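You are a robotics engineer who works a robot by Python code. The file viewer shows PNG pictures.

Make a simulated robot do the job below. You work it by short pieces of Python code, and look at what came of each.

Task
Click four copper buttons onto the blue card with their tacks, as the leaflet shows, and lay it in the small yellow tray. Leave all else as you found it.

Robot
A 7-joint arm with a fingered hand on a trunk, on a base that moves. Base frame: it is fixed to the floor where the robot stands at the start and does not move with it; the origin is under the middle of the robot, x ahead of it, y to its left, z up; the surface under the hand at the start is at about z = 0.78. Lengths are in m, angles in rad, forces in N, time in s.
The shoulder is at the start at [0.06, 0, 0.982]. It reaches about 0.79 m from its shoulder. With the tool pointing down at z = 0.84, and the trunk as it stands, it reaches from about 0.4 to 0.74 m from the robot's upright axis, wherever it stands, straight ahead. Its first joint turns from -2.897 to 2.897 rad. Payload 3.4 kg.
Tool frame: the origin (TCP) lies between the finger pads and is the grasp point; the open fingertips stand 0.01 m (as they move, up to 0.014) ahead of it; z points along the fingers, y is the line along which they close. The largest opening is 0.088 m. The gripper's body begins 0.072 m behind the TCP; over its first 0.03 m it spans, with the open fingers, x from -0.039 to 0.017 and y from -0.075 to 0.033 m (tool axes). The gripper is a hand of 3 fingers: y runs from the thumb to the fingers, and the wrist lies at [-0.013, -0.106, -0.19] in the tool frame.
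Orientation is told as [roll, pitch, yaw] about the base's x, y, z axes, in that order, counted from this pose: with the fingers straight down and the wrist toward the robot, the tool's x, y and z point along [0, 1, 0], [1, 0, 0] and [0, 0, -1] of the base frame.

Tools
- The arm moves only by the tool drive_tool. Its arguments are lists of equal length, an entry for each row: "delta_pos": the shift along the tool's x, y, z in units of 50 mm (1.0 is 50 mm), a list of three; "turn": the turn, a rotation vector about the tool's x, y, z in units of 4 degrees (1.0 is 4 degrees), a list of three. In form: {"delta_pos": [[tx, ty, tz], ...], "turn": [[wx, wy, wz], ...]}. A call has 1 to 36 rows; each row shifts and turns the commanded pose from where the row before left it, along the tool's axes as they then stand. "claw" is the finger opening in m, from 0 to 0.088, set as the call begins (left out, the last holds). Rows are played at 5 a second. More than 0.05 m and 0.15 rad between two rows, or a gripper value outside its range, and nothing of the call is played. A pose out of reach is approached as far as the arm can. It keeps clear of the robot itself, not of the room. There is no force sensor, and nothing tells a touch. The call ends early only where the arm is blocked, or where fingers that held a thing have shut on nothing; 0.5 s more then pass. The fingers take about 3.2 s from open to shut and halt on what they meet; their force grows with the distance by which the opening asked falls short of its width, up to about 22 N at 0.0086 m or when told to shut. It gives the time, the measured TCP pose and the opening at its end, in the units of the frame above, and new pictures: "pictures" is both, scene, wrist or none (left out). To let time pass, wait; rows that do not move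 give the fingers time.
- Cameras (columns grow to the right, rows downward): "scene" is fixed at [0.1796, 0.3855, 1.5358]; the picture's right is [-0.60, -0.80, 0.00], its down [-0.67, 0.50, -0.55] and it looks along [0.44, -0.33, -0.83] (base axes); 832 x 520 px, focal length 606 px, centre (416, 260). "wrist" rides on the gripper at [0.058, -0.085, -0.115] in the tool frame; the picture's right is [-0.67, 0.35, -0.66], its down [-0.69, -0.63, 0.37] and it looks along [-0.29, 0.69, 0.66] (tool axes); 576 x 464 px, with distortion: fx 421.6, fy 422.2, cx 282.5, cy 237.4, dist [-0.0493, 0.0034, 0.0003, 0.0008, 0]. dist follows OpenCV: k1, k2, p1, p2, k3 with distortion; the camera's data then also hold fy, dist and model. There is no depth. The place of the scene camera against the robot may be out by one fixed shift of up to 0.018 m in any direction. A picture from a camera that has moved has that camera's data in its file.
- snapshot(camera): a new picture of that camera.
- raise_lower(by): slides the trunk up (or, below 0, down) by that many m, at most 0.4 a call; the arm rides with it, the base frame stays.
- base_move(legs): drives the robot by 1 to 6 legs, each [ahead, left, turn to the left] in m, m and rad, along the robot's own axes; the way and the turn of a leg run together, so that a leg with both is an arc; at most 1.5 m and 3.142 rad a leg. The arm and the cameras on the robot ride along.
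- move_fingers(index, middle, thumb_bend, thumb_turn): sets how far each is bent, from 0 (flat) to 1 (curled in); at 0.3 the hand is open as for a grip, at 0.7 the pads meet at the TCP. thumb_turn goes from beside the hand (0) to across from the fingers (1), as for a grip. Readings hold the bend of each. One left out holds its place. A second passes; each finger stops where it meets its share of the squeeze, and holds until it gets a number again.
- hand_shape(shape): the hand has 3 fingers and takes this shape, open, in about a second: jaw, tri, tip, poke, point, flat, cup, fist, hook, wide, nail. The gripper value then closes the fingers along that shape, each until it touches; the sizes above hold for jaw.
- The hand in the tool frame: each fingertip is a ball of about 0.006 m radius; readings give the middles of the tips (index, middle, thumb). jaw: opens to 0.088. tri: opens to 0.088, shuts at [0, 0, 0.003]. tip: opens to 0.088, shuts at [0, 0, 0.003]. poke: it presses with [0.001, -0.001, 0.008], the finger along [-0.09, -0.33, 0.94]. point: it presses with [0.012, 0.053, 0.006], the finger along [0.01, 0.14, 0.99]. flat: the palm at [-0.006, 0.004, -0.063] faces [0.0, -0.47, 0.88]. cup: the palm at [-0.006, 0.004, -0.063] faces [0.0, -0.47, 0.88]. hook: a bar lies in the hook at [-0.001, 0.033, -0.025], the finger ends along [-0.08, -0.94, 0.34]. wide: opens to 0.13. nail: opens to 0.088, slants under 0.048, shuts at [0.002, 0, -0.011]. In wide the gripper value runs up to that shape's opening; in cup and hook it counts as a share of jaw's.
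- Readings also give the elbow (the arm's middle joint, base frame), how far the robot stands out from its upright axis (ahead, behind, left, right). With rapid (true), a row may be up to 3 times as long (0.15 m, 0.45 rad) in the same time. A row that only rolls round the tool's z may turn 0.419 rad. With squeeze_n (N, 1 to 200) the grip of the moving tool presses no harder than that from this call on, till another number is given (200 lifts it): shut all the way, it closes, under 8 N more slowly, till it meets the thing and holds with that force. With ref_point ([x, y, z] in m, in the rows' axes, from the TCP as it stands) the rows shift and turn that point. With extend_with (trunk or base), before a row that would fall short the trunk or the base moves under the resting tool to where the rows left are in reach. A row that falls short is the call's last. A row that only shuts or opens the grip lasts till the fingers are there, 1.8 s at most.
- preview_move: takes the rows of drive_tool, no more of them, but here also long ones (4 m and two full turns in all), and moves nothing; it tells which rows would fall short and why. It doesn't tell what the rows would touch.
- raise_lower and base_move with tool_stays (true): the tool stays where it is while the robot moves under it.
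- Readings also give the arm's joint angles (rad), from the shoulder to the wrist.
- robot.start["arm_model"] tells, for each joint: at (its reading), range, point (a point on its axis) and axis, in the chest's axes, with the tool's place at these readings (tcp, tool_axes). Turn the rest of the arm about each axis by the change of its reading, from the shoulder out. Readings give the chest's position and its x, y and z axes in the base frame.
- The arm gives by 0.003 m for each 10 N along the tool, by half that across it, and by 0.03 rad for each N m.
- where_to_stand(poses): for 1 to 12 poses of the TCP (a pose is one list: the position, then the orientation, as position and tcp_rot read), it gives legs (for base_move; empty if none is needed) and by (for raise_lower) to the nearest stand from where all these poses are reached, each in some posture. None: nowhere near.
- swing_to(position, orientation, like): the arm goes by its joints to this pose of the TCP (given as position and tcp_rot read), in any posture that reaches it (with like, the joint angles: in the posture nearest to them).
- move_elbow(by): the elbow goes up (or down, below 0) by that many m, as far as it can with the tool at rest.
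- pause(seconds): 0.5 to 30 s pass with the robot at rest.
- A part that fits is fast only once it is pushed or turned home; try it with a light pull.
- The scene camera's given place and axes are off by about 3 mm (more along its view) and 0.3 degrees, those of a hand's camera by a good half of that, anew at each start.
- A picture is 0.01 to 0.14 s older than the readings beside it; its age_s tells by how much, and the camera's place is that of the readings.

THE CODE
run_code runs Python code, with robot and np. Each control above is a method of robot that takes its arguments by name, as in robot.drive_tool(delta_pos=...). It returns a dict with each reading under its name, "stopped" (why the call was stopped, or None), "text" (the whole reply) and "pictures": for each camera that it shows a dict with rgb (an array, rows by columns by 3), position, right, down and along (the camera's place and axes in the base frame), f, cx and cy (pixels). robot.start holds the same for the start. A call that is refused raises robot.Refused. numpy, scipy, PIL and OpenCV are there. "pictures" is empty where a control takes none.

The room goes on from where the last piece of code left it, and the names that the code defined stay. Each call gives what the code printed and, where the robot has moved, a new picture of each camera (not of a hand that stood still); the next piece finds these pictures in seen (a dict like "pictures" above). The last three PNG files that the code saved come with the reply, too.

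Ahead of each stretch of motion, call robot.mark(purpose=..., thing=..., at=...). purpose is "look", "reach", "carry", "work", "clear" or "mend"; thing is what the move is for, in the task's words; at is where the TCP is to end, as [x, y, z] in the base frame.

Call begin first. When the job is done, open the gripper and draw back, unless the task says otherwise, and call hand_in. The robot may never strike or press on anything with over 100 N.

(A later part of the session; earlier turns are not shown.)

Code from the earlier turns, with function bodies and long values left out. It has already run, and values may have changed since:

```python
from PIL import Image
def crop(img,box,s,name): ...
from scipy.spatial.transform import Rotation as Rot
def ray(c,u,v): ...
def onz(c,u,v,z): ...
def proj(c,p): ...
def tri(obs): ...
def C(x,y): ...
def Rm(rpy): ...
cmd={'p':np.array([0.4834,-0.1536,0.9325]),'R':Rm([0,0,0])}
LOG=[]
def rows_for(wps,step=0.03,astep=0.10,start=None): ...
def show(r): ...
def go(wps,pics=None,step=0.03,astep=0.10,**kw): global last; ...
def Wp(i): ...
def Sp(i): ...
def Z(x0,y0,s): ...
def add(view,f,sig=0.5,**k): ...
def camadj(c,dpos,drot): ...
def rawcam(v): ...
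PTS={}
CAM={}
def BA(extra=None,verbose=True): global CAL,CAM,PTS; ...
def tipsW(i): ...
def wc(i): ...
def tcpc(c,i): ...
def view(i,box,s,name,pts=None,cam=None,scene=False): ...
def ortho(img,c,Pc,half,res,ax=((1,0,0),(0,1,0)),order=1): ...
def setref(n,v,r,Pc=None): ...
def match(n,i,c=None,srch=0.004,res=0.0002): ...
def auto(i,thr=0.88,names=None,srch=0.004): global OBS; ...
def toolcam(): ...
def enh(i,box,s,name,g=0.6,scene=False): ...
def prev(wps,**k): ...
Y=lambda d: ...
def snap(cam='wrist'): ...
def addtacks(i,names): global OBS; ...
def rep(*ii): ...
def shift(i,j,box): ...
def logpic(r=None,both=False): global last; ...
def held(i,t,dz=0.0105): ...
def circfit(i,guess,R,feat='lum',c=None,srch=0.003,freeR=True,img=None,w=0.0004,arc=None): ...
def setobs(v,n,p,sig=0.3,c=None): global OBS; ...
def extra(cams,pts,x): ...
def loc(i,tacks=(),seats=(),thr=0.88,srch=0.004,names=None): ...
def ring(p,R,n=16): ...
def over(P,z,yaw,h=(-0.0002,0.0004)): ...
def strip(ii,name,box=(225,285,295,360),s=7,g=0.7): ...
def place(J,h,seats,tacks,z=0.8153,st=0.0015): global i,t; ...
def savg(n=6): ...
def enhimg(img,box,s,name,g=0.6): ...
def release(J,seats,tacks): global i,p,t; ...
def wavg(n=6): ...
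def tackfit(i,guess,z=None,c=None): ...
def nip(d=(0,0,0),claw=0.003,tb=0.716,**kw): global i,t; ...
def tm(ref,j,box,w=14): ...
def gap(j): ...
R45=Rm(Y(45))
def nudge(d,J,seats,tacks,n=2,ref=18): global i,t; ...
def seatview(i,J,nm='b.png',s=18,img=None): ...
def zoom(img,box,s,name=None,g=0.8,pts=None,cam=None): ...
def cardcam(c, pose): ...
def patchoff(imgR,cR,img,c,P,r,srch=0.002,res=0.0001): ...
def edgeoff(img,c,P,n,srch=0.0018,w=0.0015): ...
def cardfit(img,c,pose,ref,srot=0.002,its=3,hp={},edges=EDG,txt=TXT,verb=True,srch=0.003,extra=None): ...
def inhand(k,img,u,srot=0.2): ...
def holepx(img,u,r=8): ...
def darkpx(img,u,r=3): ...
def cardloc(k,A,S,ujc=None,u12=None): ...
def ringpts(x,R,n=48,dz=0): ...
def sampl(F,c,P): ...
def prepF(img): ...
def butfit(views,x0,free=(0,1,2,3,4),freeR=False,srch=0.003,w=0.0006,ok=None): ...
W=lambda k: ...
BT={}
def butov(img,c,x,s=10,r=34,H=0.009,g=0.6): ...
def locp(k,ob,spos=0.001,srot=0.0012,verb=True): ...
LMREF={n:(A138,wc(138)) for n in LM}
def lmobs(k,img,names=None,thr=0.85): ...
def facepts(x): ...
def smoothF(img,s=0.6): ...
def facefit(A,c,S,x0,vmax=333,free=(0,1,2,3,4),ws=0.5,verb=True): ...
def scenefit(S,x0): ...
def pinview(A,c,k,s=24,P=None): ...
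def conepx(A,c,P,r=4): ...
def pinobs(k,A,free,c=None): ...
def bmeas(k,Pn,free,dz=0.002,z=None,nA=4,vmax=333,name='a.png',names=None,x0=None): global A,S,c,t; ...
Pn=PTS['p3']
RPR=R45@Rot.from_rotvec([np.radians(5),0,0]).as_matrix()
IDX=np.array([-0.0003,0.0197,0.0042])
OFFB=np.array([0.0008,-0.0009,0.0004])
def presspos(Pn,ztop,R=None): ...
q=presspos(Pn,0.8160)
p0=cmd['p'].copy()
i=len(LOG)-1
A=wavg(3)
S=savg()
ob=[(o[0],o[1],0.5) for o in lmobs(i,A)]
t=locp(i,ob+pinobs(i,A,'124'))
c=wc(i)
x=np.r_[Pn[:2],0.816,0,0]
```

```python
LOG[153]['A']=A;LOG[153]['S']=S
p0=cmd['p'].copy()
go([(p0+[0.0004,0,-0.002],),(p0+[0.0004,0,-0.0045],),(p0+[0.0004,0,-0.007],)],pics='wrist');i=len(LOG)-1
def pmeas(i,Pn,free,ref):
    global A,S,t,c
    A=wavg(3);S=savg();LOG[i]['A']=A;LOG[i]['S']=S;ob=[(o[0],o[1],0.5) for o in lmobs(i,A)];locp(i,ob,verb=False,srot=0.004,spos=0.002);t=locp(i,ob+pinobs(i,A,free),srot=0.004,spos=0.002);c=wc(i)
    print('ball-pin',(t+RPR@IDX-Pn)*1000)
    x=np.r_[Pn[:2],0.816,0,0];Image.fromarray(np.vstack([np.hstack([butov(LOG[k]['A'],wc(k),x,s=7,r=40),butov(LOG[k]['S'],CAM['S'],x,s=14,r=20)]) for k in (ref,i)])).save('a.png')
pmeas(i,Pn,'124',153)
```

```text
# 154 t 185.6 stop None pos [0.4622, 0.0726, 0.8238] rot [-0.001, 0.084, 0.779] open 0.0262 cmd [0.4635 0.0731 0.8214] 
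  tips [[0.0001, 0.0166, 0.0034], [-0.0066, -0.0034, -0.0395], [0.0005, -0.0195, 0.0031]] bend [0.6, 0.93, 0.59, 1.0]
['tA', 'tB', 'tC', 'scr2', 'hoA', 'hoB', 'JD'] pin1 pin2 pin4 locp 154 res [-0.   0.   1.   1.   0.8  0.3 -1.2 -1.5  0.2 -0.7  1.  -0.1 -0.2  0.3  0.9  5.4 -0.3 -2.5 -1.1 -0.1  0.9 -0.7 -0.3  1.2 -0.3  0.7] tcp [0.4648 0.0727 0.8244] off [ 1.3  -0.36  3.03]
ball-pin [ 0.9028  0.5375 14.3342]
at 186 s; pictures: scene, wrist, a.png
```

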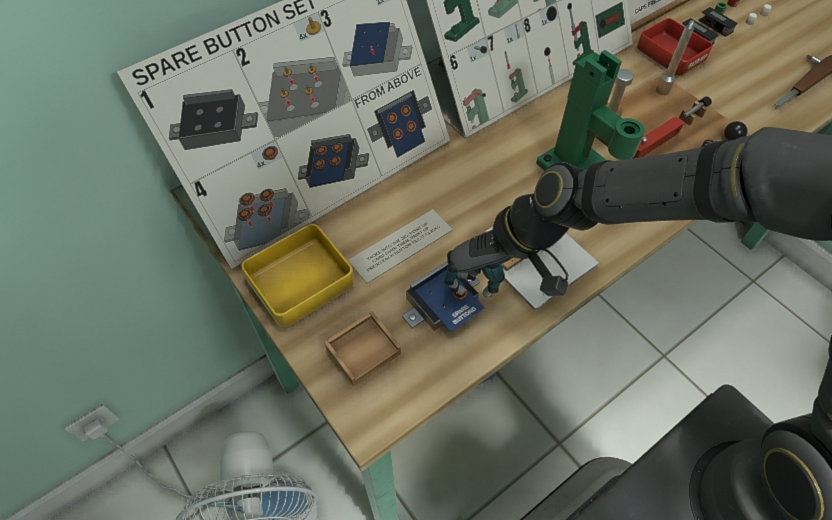

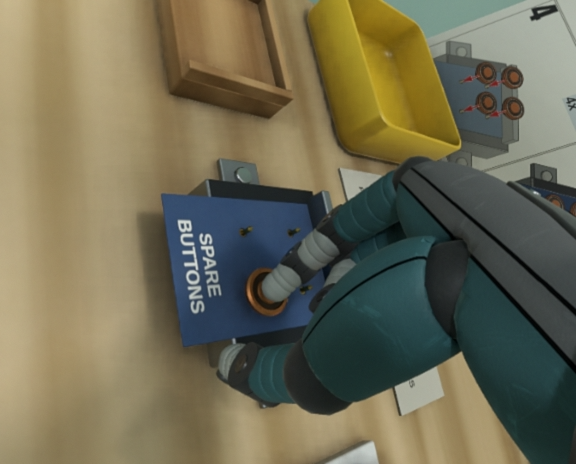

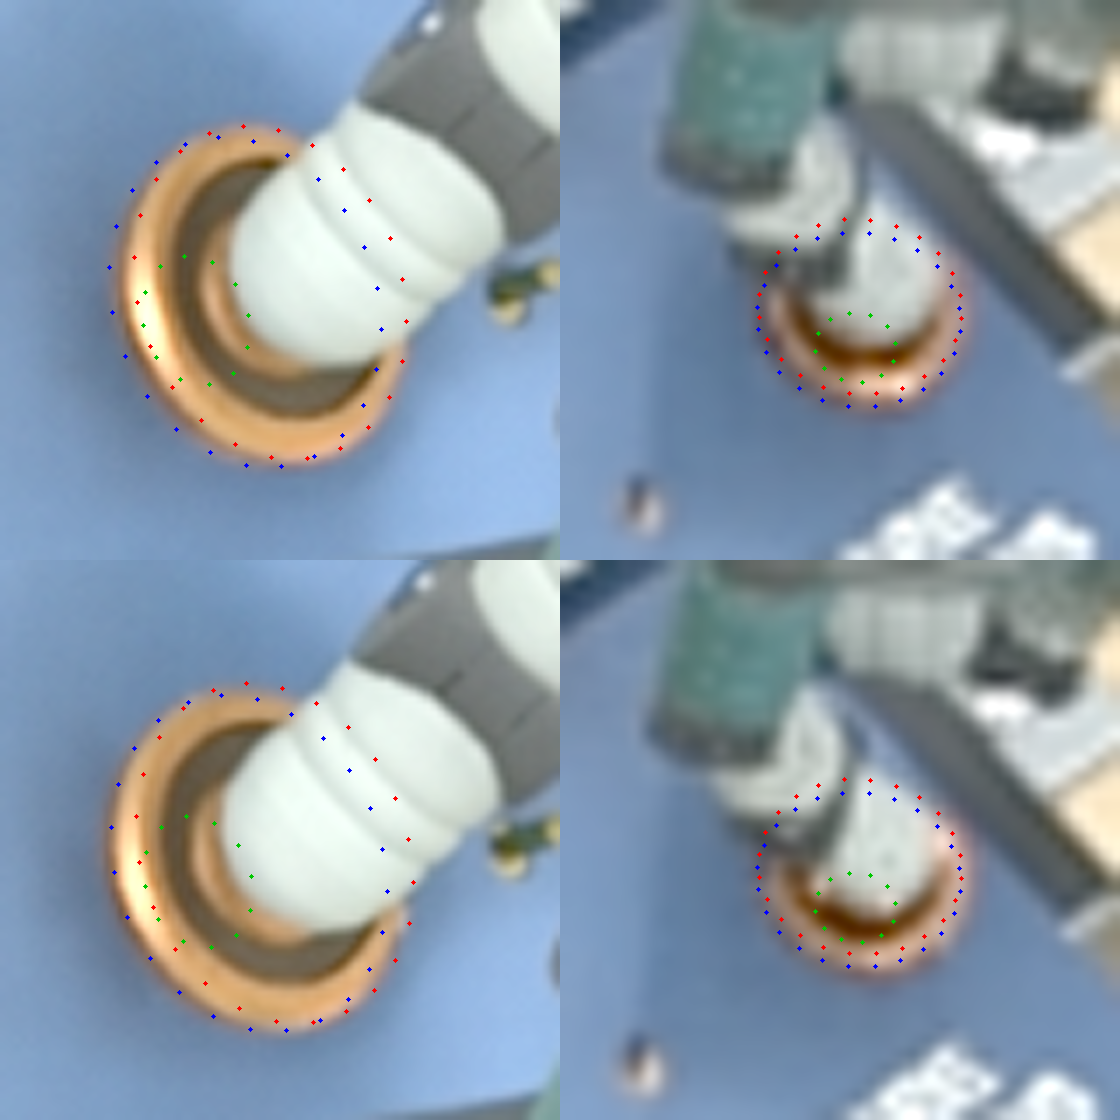

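```python
p1=cmd['p'].copy()
go([(p1+[0,0,-0.003],),(p1+[0,0,-0.0055],)],pics='wrist');i1=len(LOG)-1
pmeas(i1,Pn,'124',153);im1=np.array(Image.open('a.png'))
robot.mark(purpose='clear',thing='first copper button',at=(p0+[0,-0.004,0.016]).tolist())
go([(p1+[0,0,0.002],),(p0+[0,0,0.004],),(p0+[0.004,-0.004,0.014],)],pics='wrist');i=len(LOG)-1
x=bmeas(i,Pn,'124',z=0.8151,vmax=345)
Image.fromarray(im1).save('b.png')
```

```text
# 155 t 186.7 stop None pos [0.4638, 0.0743, 0.8243] rot [-0.002, 0.074, 0.78] open 0.0235 cmd [0.4635 0.0731 0.8159] 
  tips [[0.0003, 0.0166, 0.0034], [-0.0066, -0.0034, -0.0395], [0.0005, -0.0195, 0.0031]] bend [0.61, 0.93, 0.59, 1.0]
['tA', 'tB', 'tC', 'scr2', 'hoA', 'hoB', 'JD'] pin1 pin2 pin4 locp 155 res [ 0.7 -0.1  1.7  0.4  1.5 -0.  -0.5 -1.9  0.2 -0.4  1.6 -0.5  0.6  0.2 -2.9  1.3  0.9 -0.  -1.  -0.6  1.  -0.3 -0.2  0.9  0.9  0.2] tcp [0.4655 0.0737 0.8251] off [1.99 0.63 9.24]
ball-pin [ 1.5941  1.5348 15.0414]
# 156 t 188.0 stop None pos [0.4669, 0.0681, 0.8425] rot [0.002, 0.088, 0.778] open 0.0273 cmd [0.4671 0.0691 0.8424] 
  tips [[0.0001, 0.0205, 0.0035], [-0.0066, -0.0034, -0.0395], [-0.0006, -0.0206, 0.0029]] bend [0.57, 0.93, 0.58, 1.0]
['tA', 'tB', 'tC', 'scr2', 'hoA', 'hoB', 'JD', 'JC'] pin1 pin4 locp 156 res [ 0.5  0.9  1.9  1.1  1.2  0.6 -0.7 -2.6  1.9 -0.3  0.9 -0.4  1.  -0.3  1.  -0.1 -0.4  3.  -4.2 -2.3 -0.2 -0.3 -1.1  0.4  0.4 -0.2] tcp [0.467  0.0679 0.8427] off [-0.12 -1.15  0.27]
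face [0.4776 0.085  0.8151] tilt [-0.7  0.5] rms 0.22 vis 1.0
px [239.1 287.2] in hand [ 4.52 21.94 25.76] | wrist-pin [-0.08 -0.6  10.9 ] scene-pin [-0.29  0.12] 0.42 tri [ 0.27 -0.37 10.07]
at 188 s; pictures: scene, wrist, a.png, b.png
```

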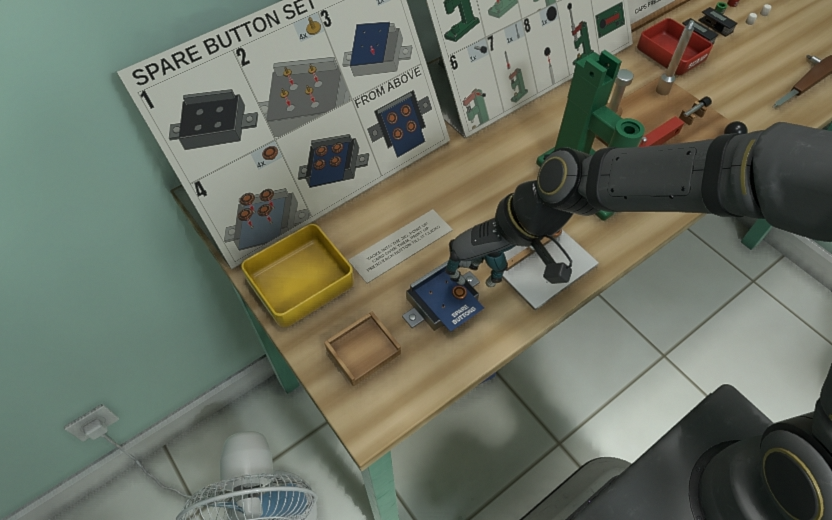

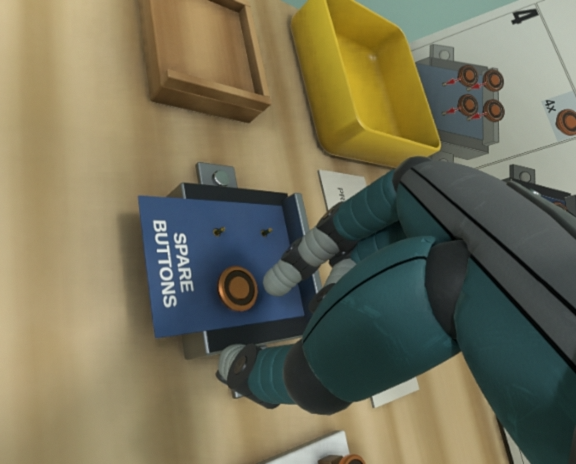

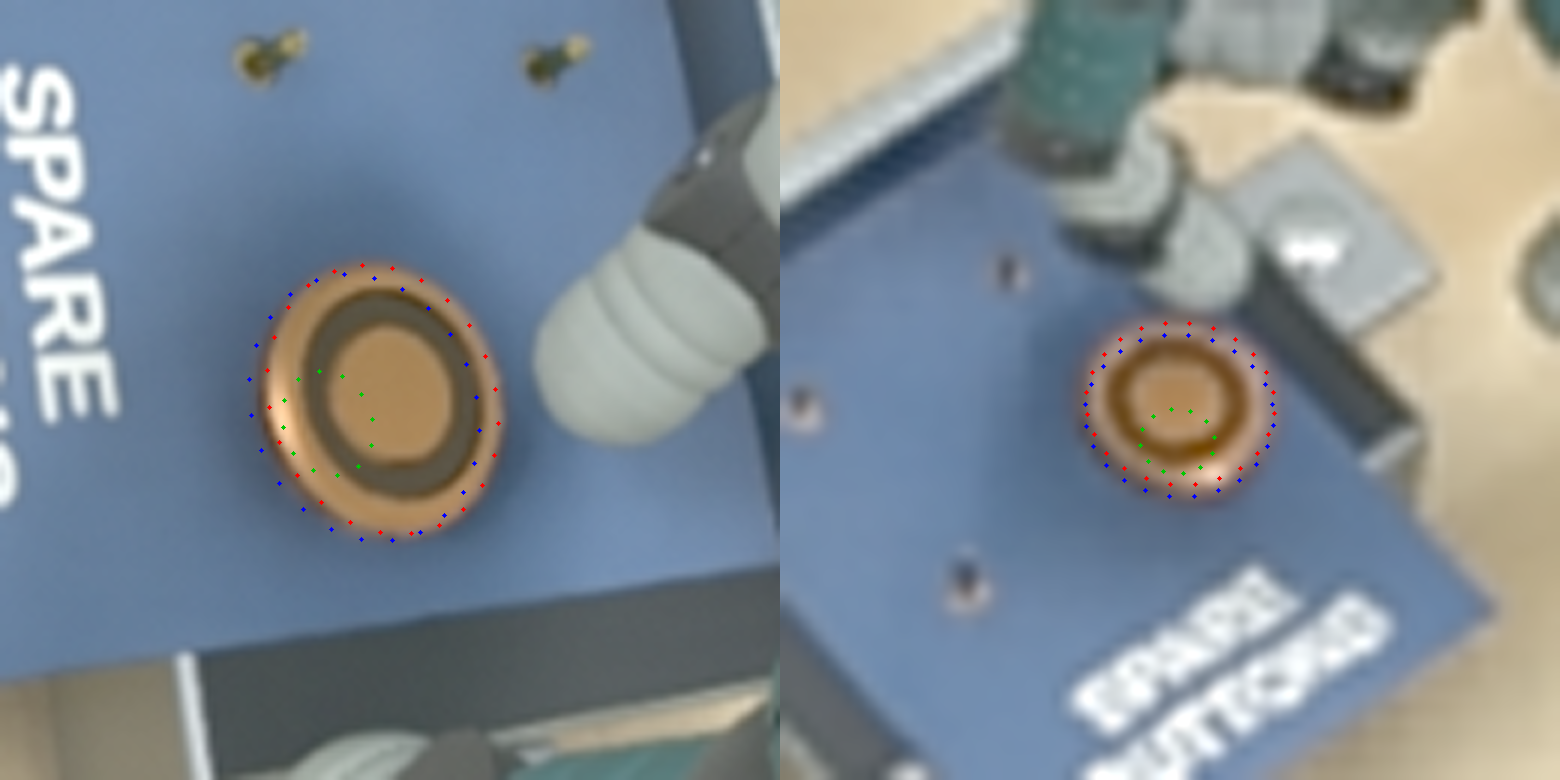

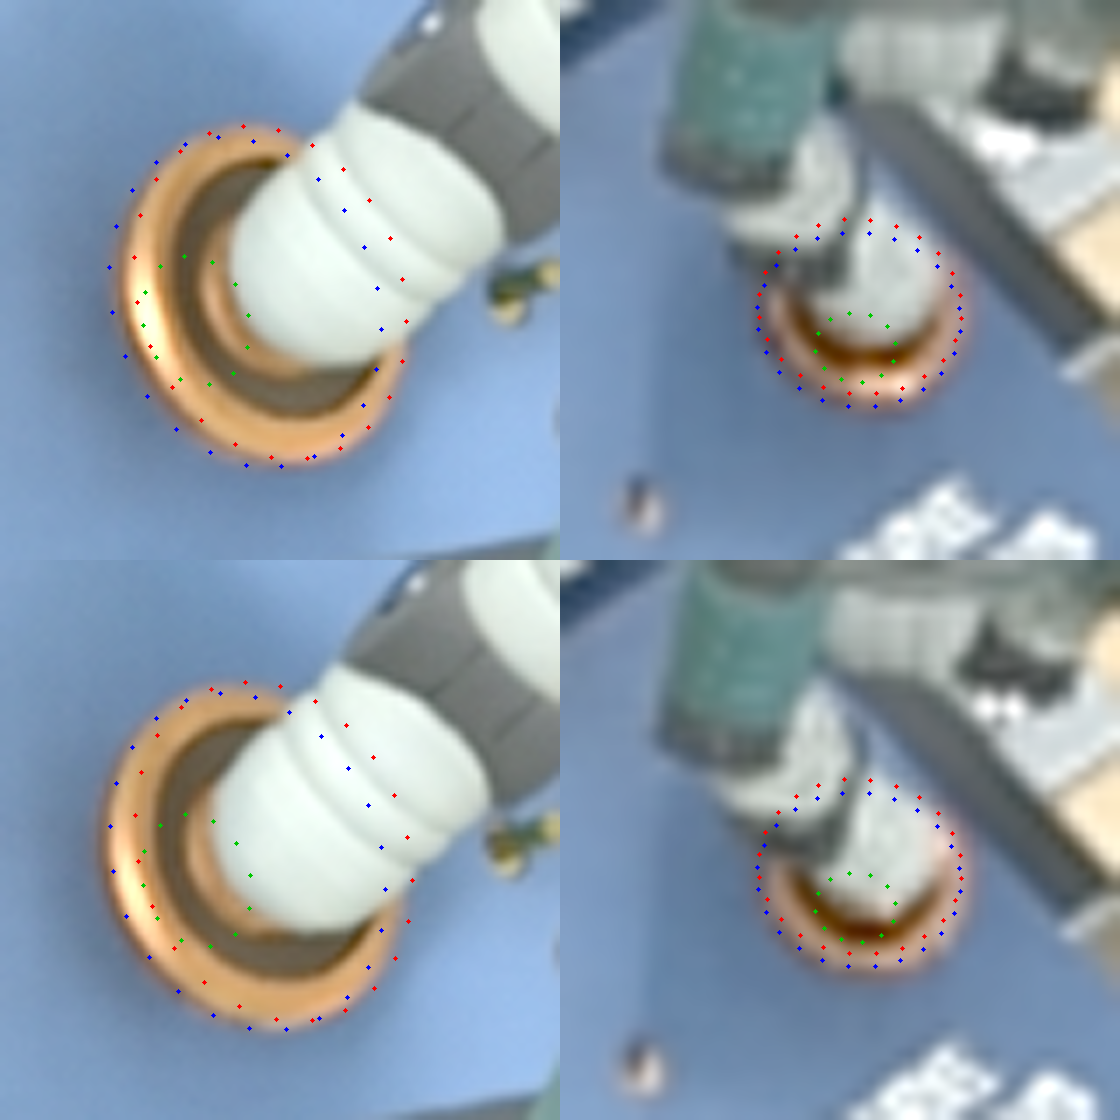

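```python
for n in ('tA','tB','tC'): LMREF[n]=(A,wc(i))
R54=Rm(Y(54));B=BT['b1'][:3].copy();OFFB=np.array([0.0,-0.0009,0.0003])
q=B-R54@np.array([0.0005,0.0002,0.0022])-OFFB;p0=cmd['p'].copy()
robot.mark(purpose='reach',thing='second copper button',at=q.tolist())
go([(q+[-0.006,0.008,0.020],R54),(q+[0,0,0.011],),(q+[0,0,0.004],),(q,)],pics='wrist');i=len(LOG)-1
x=bmeas(i,B,'124',z=0.8084,vmax=342)
```

```text
# 157 t 189.9 stop None pos [0.5284, -0.0103, 0.8107] rot [0.0, 0.001, 0.935] open 0.025 cmd [ 0.5296 -0.0089  0.8103] 
  tips [[0.0004, 0.0193, 0.004], [-0.0066, -0.0034, -0.0395], [-0.0004, -0.0193, 0.0035]] bend [0.57, 0.93, 0.58, 1.0]
['tB', 'tC', 'lab'] pin1 pin2 locp 157 res [-1.1  0.3 -1.1  0.2  0.3 -0.8  1.   6.9 -0.2 -3.2  0.1 -0.9 -0.3 -0.3 -0.5 -0.3] tcp [ 0.53   -0.0102  0.8107] off [ 0.36 -1.34  0.4 ]
face [ 0.5293 -0.0099  0.8084] tilt [-0.2  0.5] rms 0.15 vis 1.0
px [258.3 318.6] in hand [ 0.74 -0.16  2.3 ] | wrist-pin [-0.05 -0.59  0.  ] scene-pin [-0.16  0.03] 0.56 tri [ 0.28 -0.4  -0.6 ]
at 190 s; pictures: scene, wrist, a.png
```

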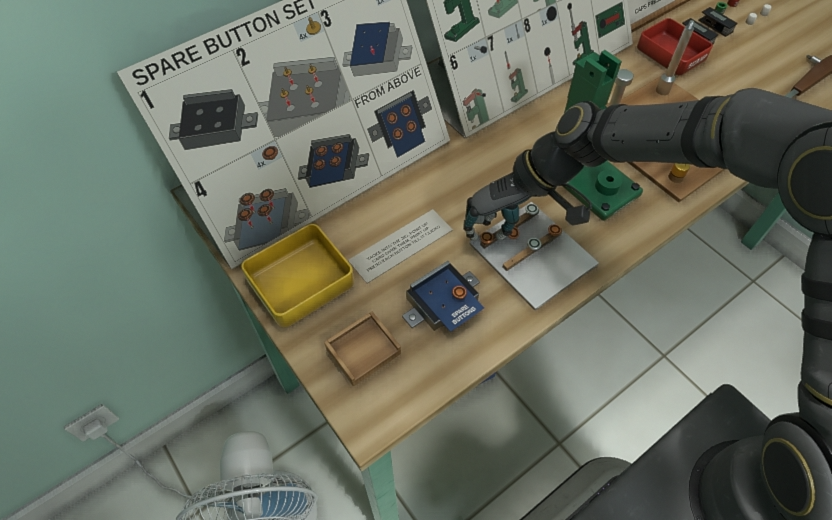

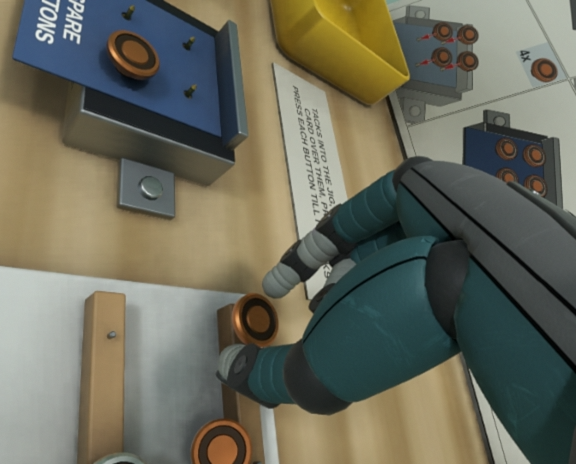

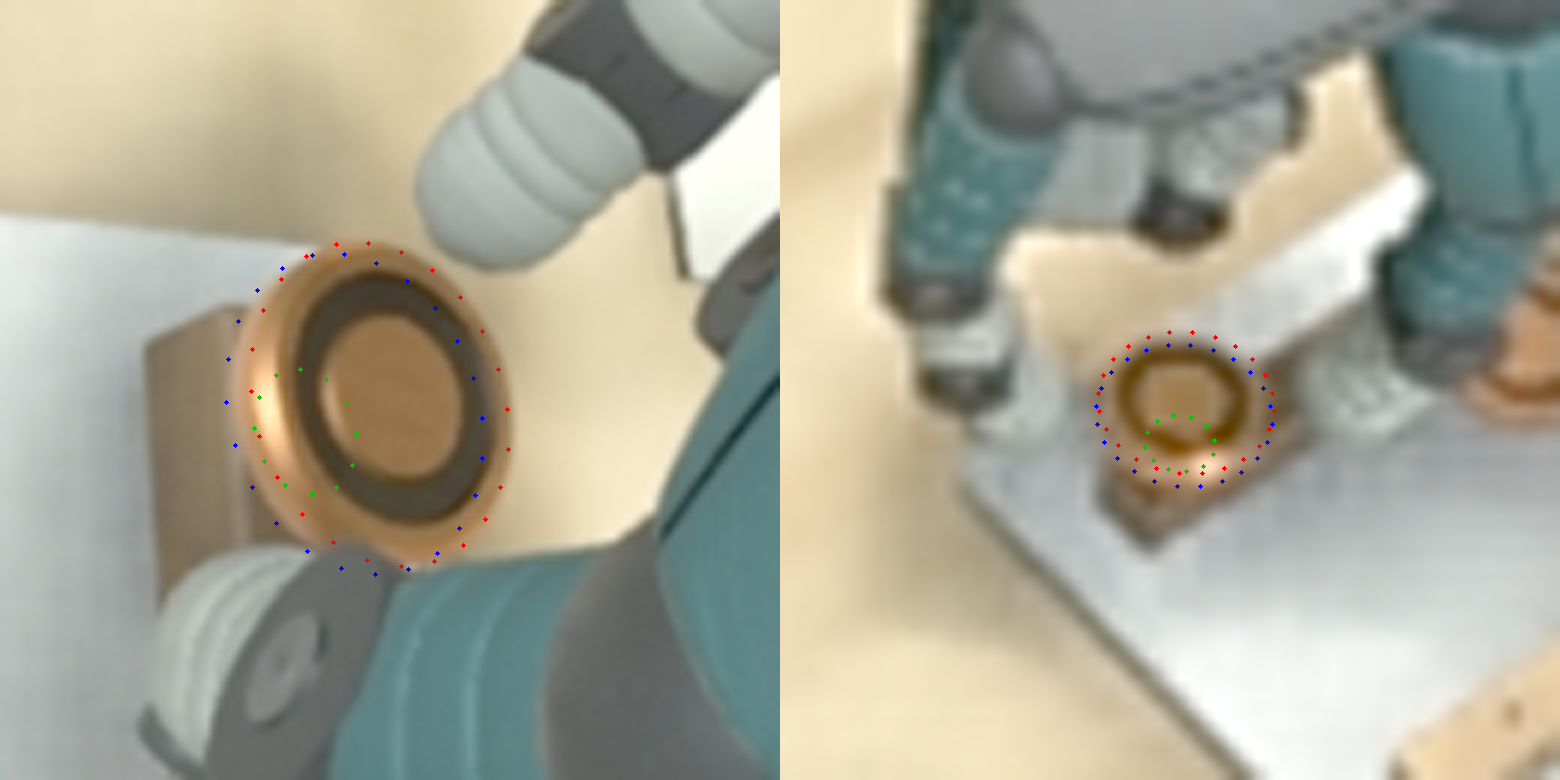

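```python
p0=cmd['p']+[-0.0002,0,-0.0002]
go([(p0,)]*3,claw=0.017,squeeze_n=4,pics='wrist');i0=len(LOG)-1
Pn=PTS['p2'];robot.mark(purpose='carry',thing='second copper button',at=[Pn[0],Pn[1],0.818])
go([(p0+[0,0,0.003],),(p0+[0,0.001,0.010],)],pics='wrist');i=len(LOG)-1
x=bmeas(i,B+[0,0.001,0.01],'124',dz=0.002,vmax=330)
strip([157,i0,i],'b.png',box=(215,265,305,385),s=6)
```

```text
# 158 t 191.2 stop None pos [0.5291, -0.0108, 0.8089] rot [-0.002, 0.001, 0.935] open 0.0198 cmd [ 0.5294 -0.0089  0.8101] 
  tips [[0.0007, 0.0143, 0.0026], [-0.0071, -0.0035, -0.0448], [-0.0001, -0.0152, 0.0022]] bend [0.63, 0.98, 0.61, 1.0]
# 159 t 192.2 stop None pos [0.5298, -0.0095, 0.8185] rot [-0.002, 0.001, 0.935] open 0.0198 cmd [ 0.5294 -0.0079  0.8201] 
  tips [[0.0007, 0.0143, 0.0026], [-0.0066, -0.0022, -0.0457], [-0.0001, -0.0152, 0.0022]] bend [0.63, 0.98, 0.61, 1.0]
['tB', 'tC', 'lab'] pin1 pin2 pin4 locp 159 res [-0.3 -0.4 -0.3 -0.3  0.1 -0.8  0.5  2.5  1.2 -4.7 -1.9  0.7  0.5 -1.1 -0.3 -0.9 -0.6  0.2] tcp [ 0.5299 -0.0097  0.8198] off [ 0.49 -1.83 -0.28]
face [ 0.5288 -0.0095  0.8178] tilt [-0.3  1.9] rms 0.15 vis 0.78
px [258.4 319. ] in hand [ 1.05 -0.54  2.  ] | wrist-pin [-0.59 -1.21 -0.58] scene-pin [-0.91  0.34] 0.58 tri [ 0.22 -0.73 -2.08]
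at 192 s; pictures: scene, wrist, a.png, b.png
```

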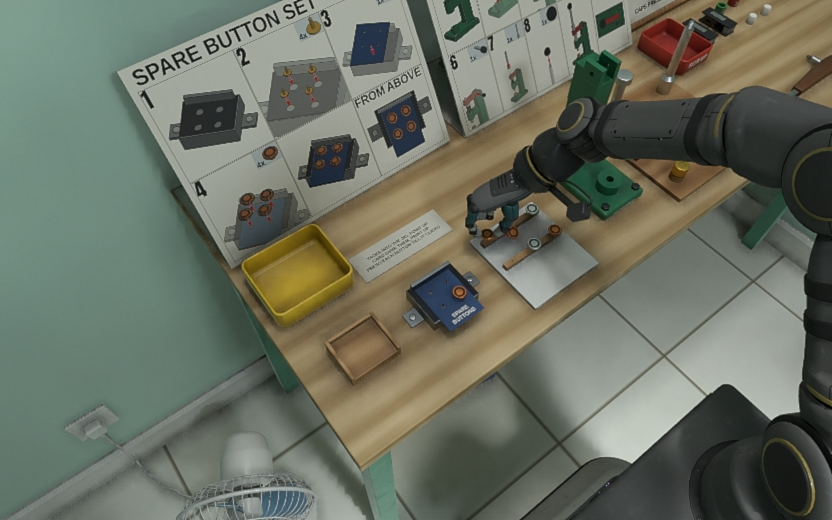

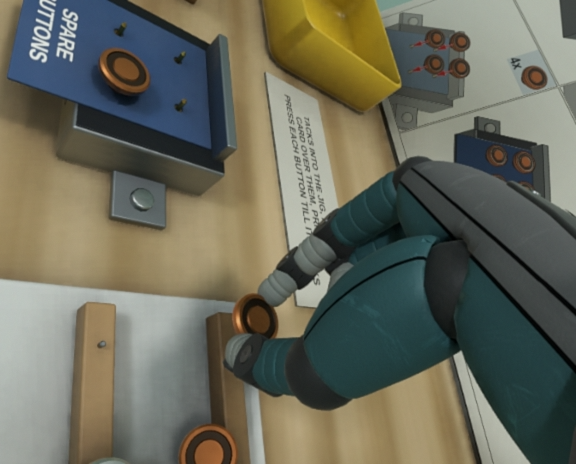

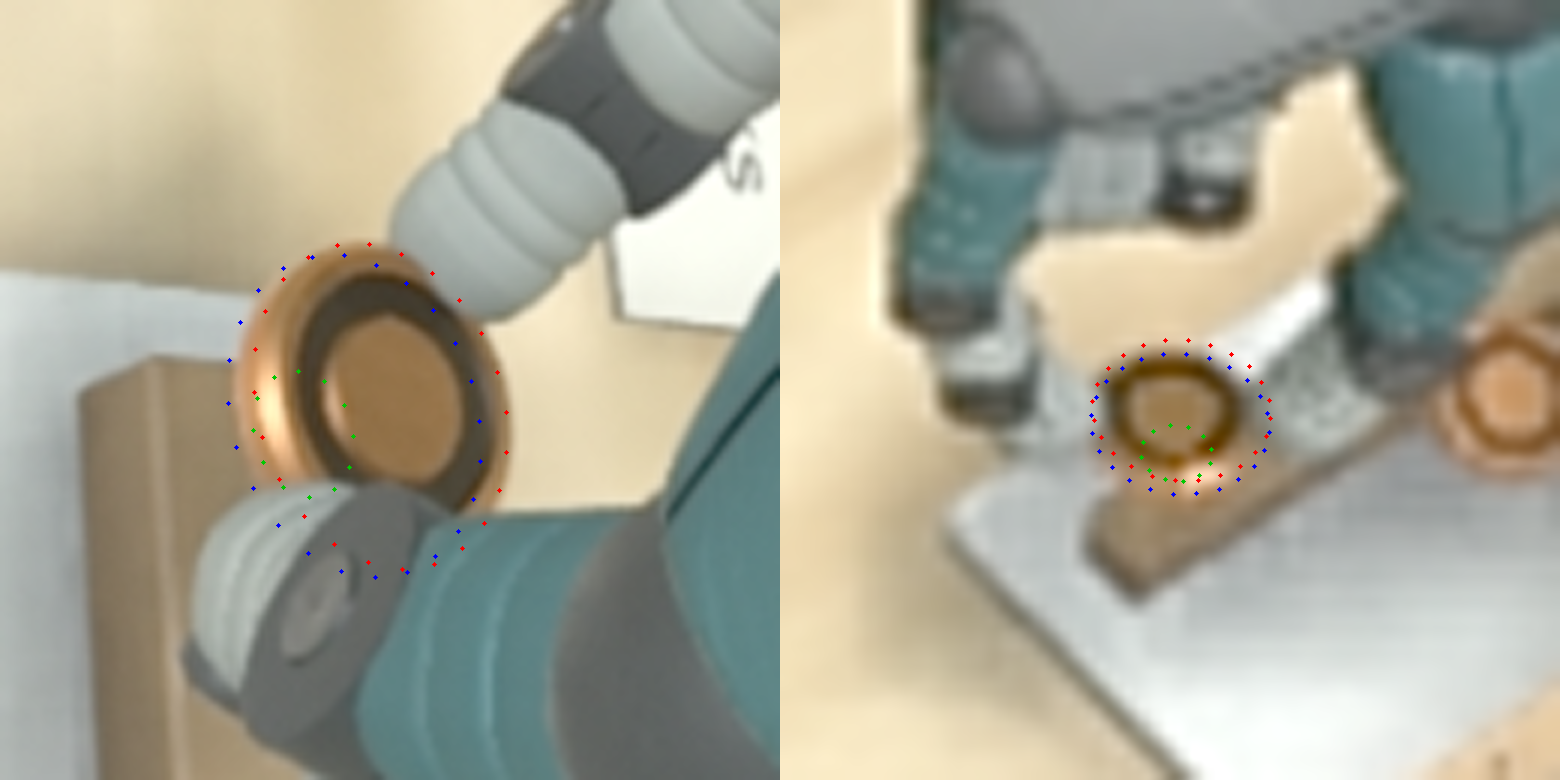

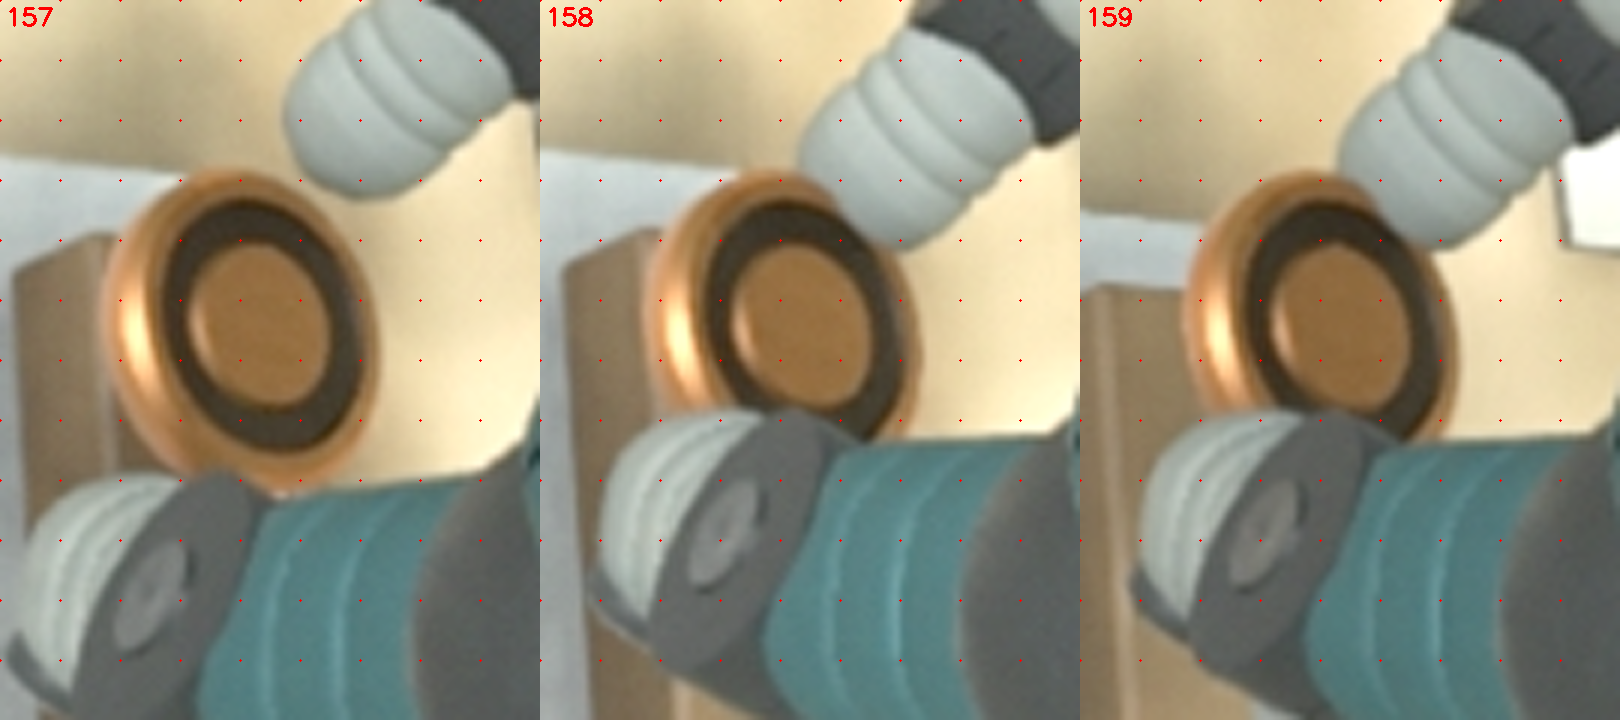

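```python
HB=np.array([0.0008,-0.0002,0.0024]);OFFB=np.array([0.0006,-0.0011,0.0002])
q=np.array([Pn[0],Pn[1],0.8224])-R54@HB-OFFB;p0=cmd['p'].copy()
go([(p0+[-0.004,0.012,0.007],),(q+[0,-0.014,0.004],None,0.025),(q+[0,-0.003,0.0025],),(q,)],pics='wrist');i=len(LOG)-1
x=bmeas(i,Pn,'14',dz=0.0024,vmax=330)
```

```text
# 160 t 193.8 stop None pos [0.5061, 0.0866, 0.8236] rot [-0.002, 0.003, 0.935] open 0.0198 cmd [0.5055 0.0871 0.8246] 
  tips [[0.0007, 0.0143, 0.0026], [-0.0066, -0.0022, -0.0457], [-0.0001, -0.0152, 0.0022]] bend [0.63, 0.98, 0.61, 1.0]
['tA', 'tB', 'tC', 'scr', 'hoA', 'hoB', 'JD', 'JC'] pin1 pin4 locp 160 res [ 0.3 -0.   0.3 -0.2  0.3 -0.1 -0.1 -1.1  0.4 -1.2 -0.2 -1.   0.3 -1.4  0.  -1.   1.9  1.  -4.5  0.7  0.3 -0.9  1.3  0.8 -0.3 -0.3] tcp [0.5057 0.0854 0.8252] off [ 0.22 -1.64  0.63]
face [0.5054 0.0861 0.8228] tilt [-0.3  1.4] rms 0.13 vis 0.78
px [258.5 318.9] in hand [0.62 0.33 2.4 ] | wrist-pin [ 0.08 -0.22 18.58] scene-pin [-0.15 -0.08] 0.48 tri [-0.01 -0.19 18.52]
at 194 s; pictures: scene, wrist, a.png
```

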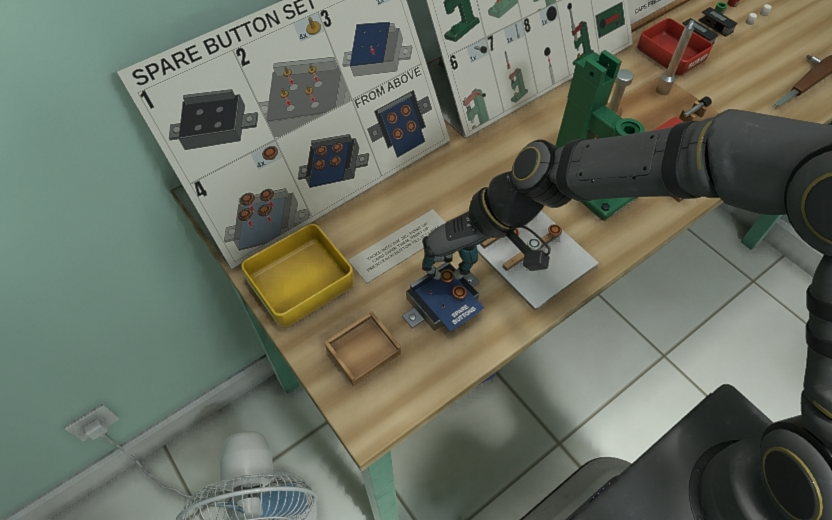

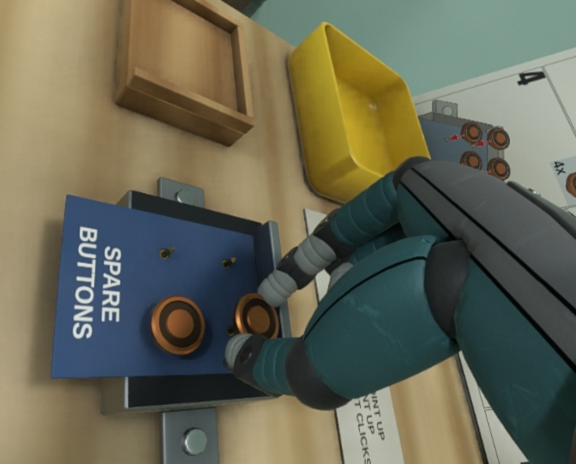

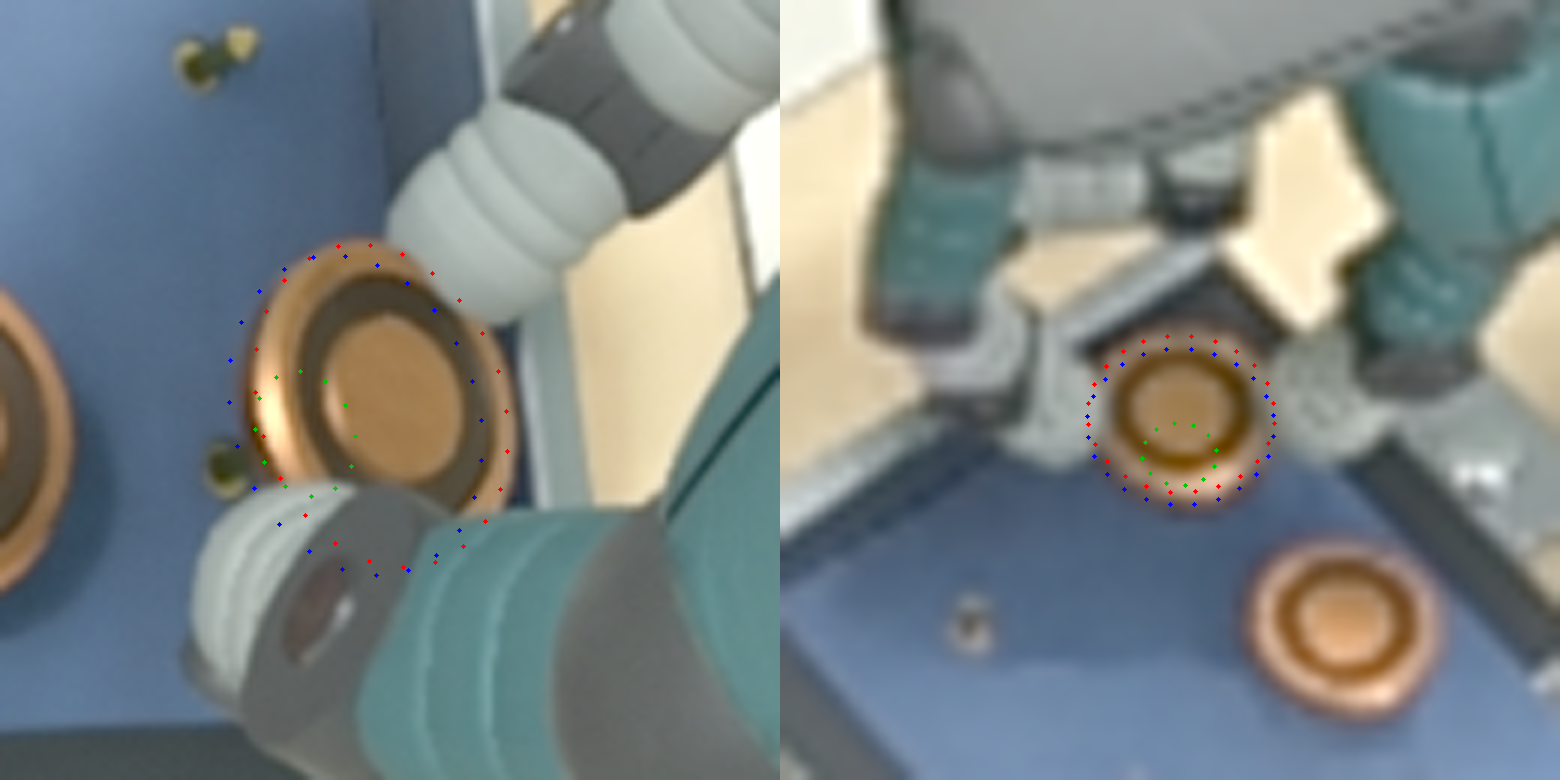

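```python
p0=cmd['p'].copy()
go([(p0+[0.0001,0.0001,-0.002],),(p0+[0.0001,0.0001,-0.0042],)],pics='wrist');i=len(LOG)-1
x=bmeas(i,Pn,'14',dz=0.0024,vmax=330)
```

```text
# 161 t 194.6 stop None pos [0.5048, 0.0855, 0.8182] rot [-0.002, 0.001, 0.935] open 0.0198 cmd [0.5056 0.0872 0.8204] 
  tips [[0.0007, 0.0143, 0.0026], [-0.0066, -0.0022, -0.0457], [-0.0001, -0.0152, 0.0022]] bend [0.63, 0.98, 0.61, 1.0]
['tA', 'tB', 'tC', 'hoA', 'hoB', 'JD', 'JC'] pin1 pin4 locp 161 res [ 0.5 -0.3  0.6 -0.5  0.4 -0.4  0.1 -1.8  0.  -1.7  0.3 -2.   0.6 -1.5  0.4  0.8 -1.7  1.4 -0.3 -0.4 -0.   0.6  0.2  0.1] tcp [0.5057 0.0865 0.8206] off [ 0.1  -0.71  0.21]
face [0.505  0.0868 0.8182] tilt [-3.5 -2. ] rms 0.13 vis 0.78
px [258.7 319. ] in hand [ 0.76 -0.13  2.4 ] | wrist-pin [-0.32  0.52 13.96] scene-pin [-0.59  1.01] 0.53 tri [-0.2   0.69 13.55]
at 195 s; pictures: scene, wrist, a.png
```

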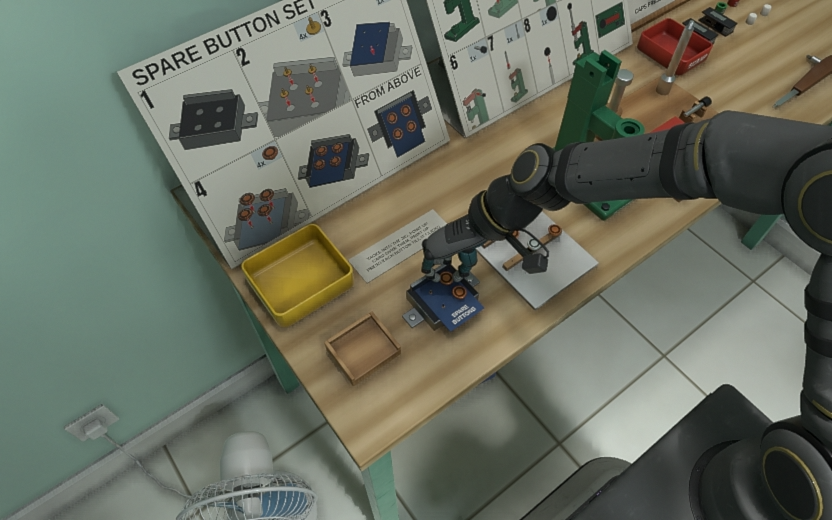

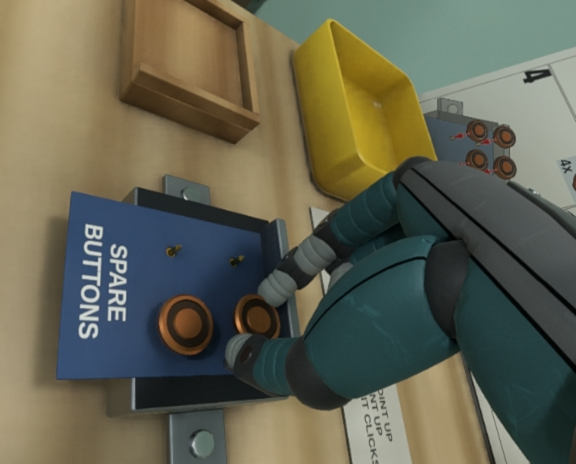

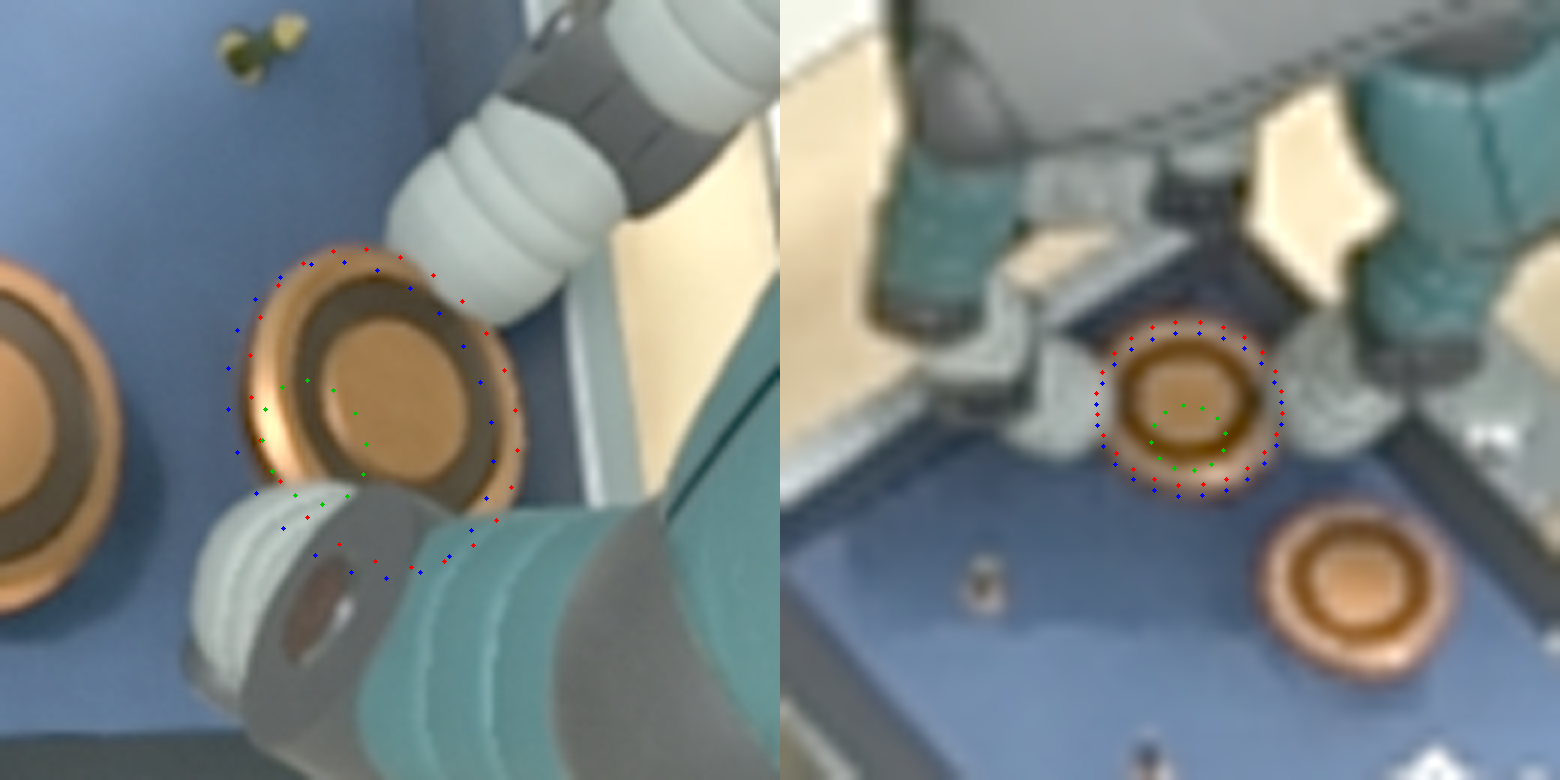

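```python
p0=cmd['p'].copy()
go([(p0+[0.0003,-0.0006,-0.0008],),(p0+[0.0003,-0.0006,-0.0018],)],pics='wrist');i=len(LOG)-1
x=bmeas(i,Pn,'14',dz=0.0024,vmax=330)
if np.linalg.norm(x[:2]-Pn[:2])<0.0009 and np.degrees(np.abs(x[3:5])).max()<6 and x[2]-Pn[2]<0.0132:
    robot.mark(purpose='clear',thing='second copper button',at=cmd['p'].tolist())
    go([(cmd['p'].copy(),)],claw=0.0245,pics='wrist');i=len(LOG)-1
    x=bmeas(i,Pn,'14',z=0.8151,vmax=338)
```

```text
# 162 t 195.5 stop None pos [0.5068, 0.0847, 0.8178] rot [-0.002, 0.001, 0.935] open 0.0199 cmd [0.5059 0.0866 0.8186] 
  tips [[0.0007, 0.0143, 0.0026], [-0.0066, -0.0022, -0.0457], [0.0009, -0.015, 0.0016]] bend [0.63, 0.98, 0.61, 1.0]
['tA', 'tB', 'tC', 'scr', 'hoA', 'hoB', 'JD', 'JC'] pin1 pin4 locp 162 res [-0.2  0.  -0.2 -0.2 -0.3 -0.1 -0.2 -1.3  0.1 -1.3  0.  -1.1  0.1 -1.7 -0.3 -1.3  0.2  0.4  0.2  2.1  1.2 -0.9  0.3  1.  -0.1 -0.2] tcp [0.5064 0.0852 0.8187] off [ 0.48 -1.32  0.11]
face [0.5054 0.0859 0.8163] tilt [-0.6  1.5] rms 0.13 vis 0.79
px [258.1 318.4] in hand [ 1.21 -0.02  2.4 ] | wrist-pin [ 0.05 -0.33 12.06] scene-pin [-0.2  -0.01] 0.46 tri [ 0.06 -0.23 11.84]
# 163 t 196.7 stop None pos [0.5066, 0.0846, 0.8179] rot [-0.002, 0.001, 0.935] open 0.025 cmd [0.5059 0.0866 0.8186] 
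  tips [[0.0004, 0.0173, 0.0032], [-0.0073, -0.0036, -0.0437], [0.0017, -0.0183, 0.0019]] bend [0.6, 0.95, 0.59, 1.0]
['tA', 'tB', 'tC', 'scr', 'hoA', 'hoB', 'JD', 'JC'] pin1 pin4 locp 163 res [-0.2  0.2 -0.2 -0.1 -0.3  0.  -0.2 -1.   0.2 -1.5  0.4 -1.1  0.3 -1.8 -0.2 -1.  -0.3  0.1  0.5  2.1  1.3 -0.8  0.1  1.2 -0.1 -0.1] tcp [0.5063 0.0852 0.8187] off [ 0.42 -1.38  0.07]
face [0.5063 0.0861 0.8151] tilt [ 0.6 -0.2] rms 0.15 vis 0.96
px [258.1 318.7] in hand [0.57 0.78 3.57] | wrist-pin [ 0.99 -0.13 10.85] scene-pin [ 0.42 -0.44] 0.44 tri [ 0.27 -0.27 11.52]
at 197 s; pictures: scene, wrist, a.png
```

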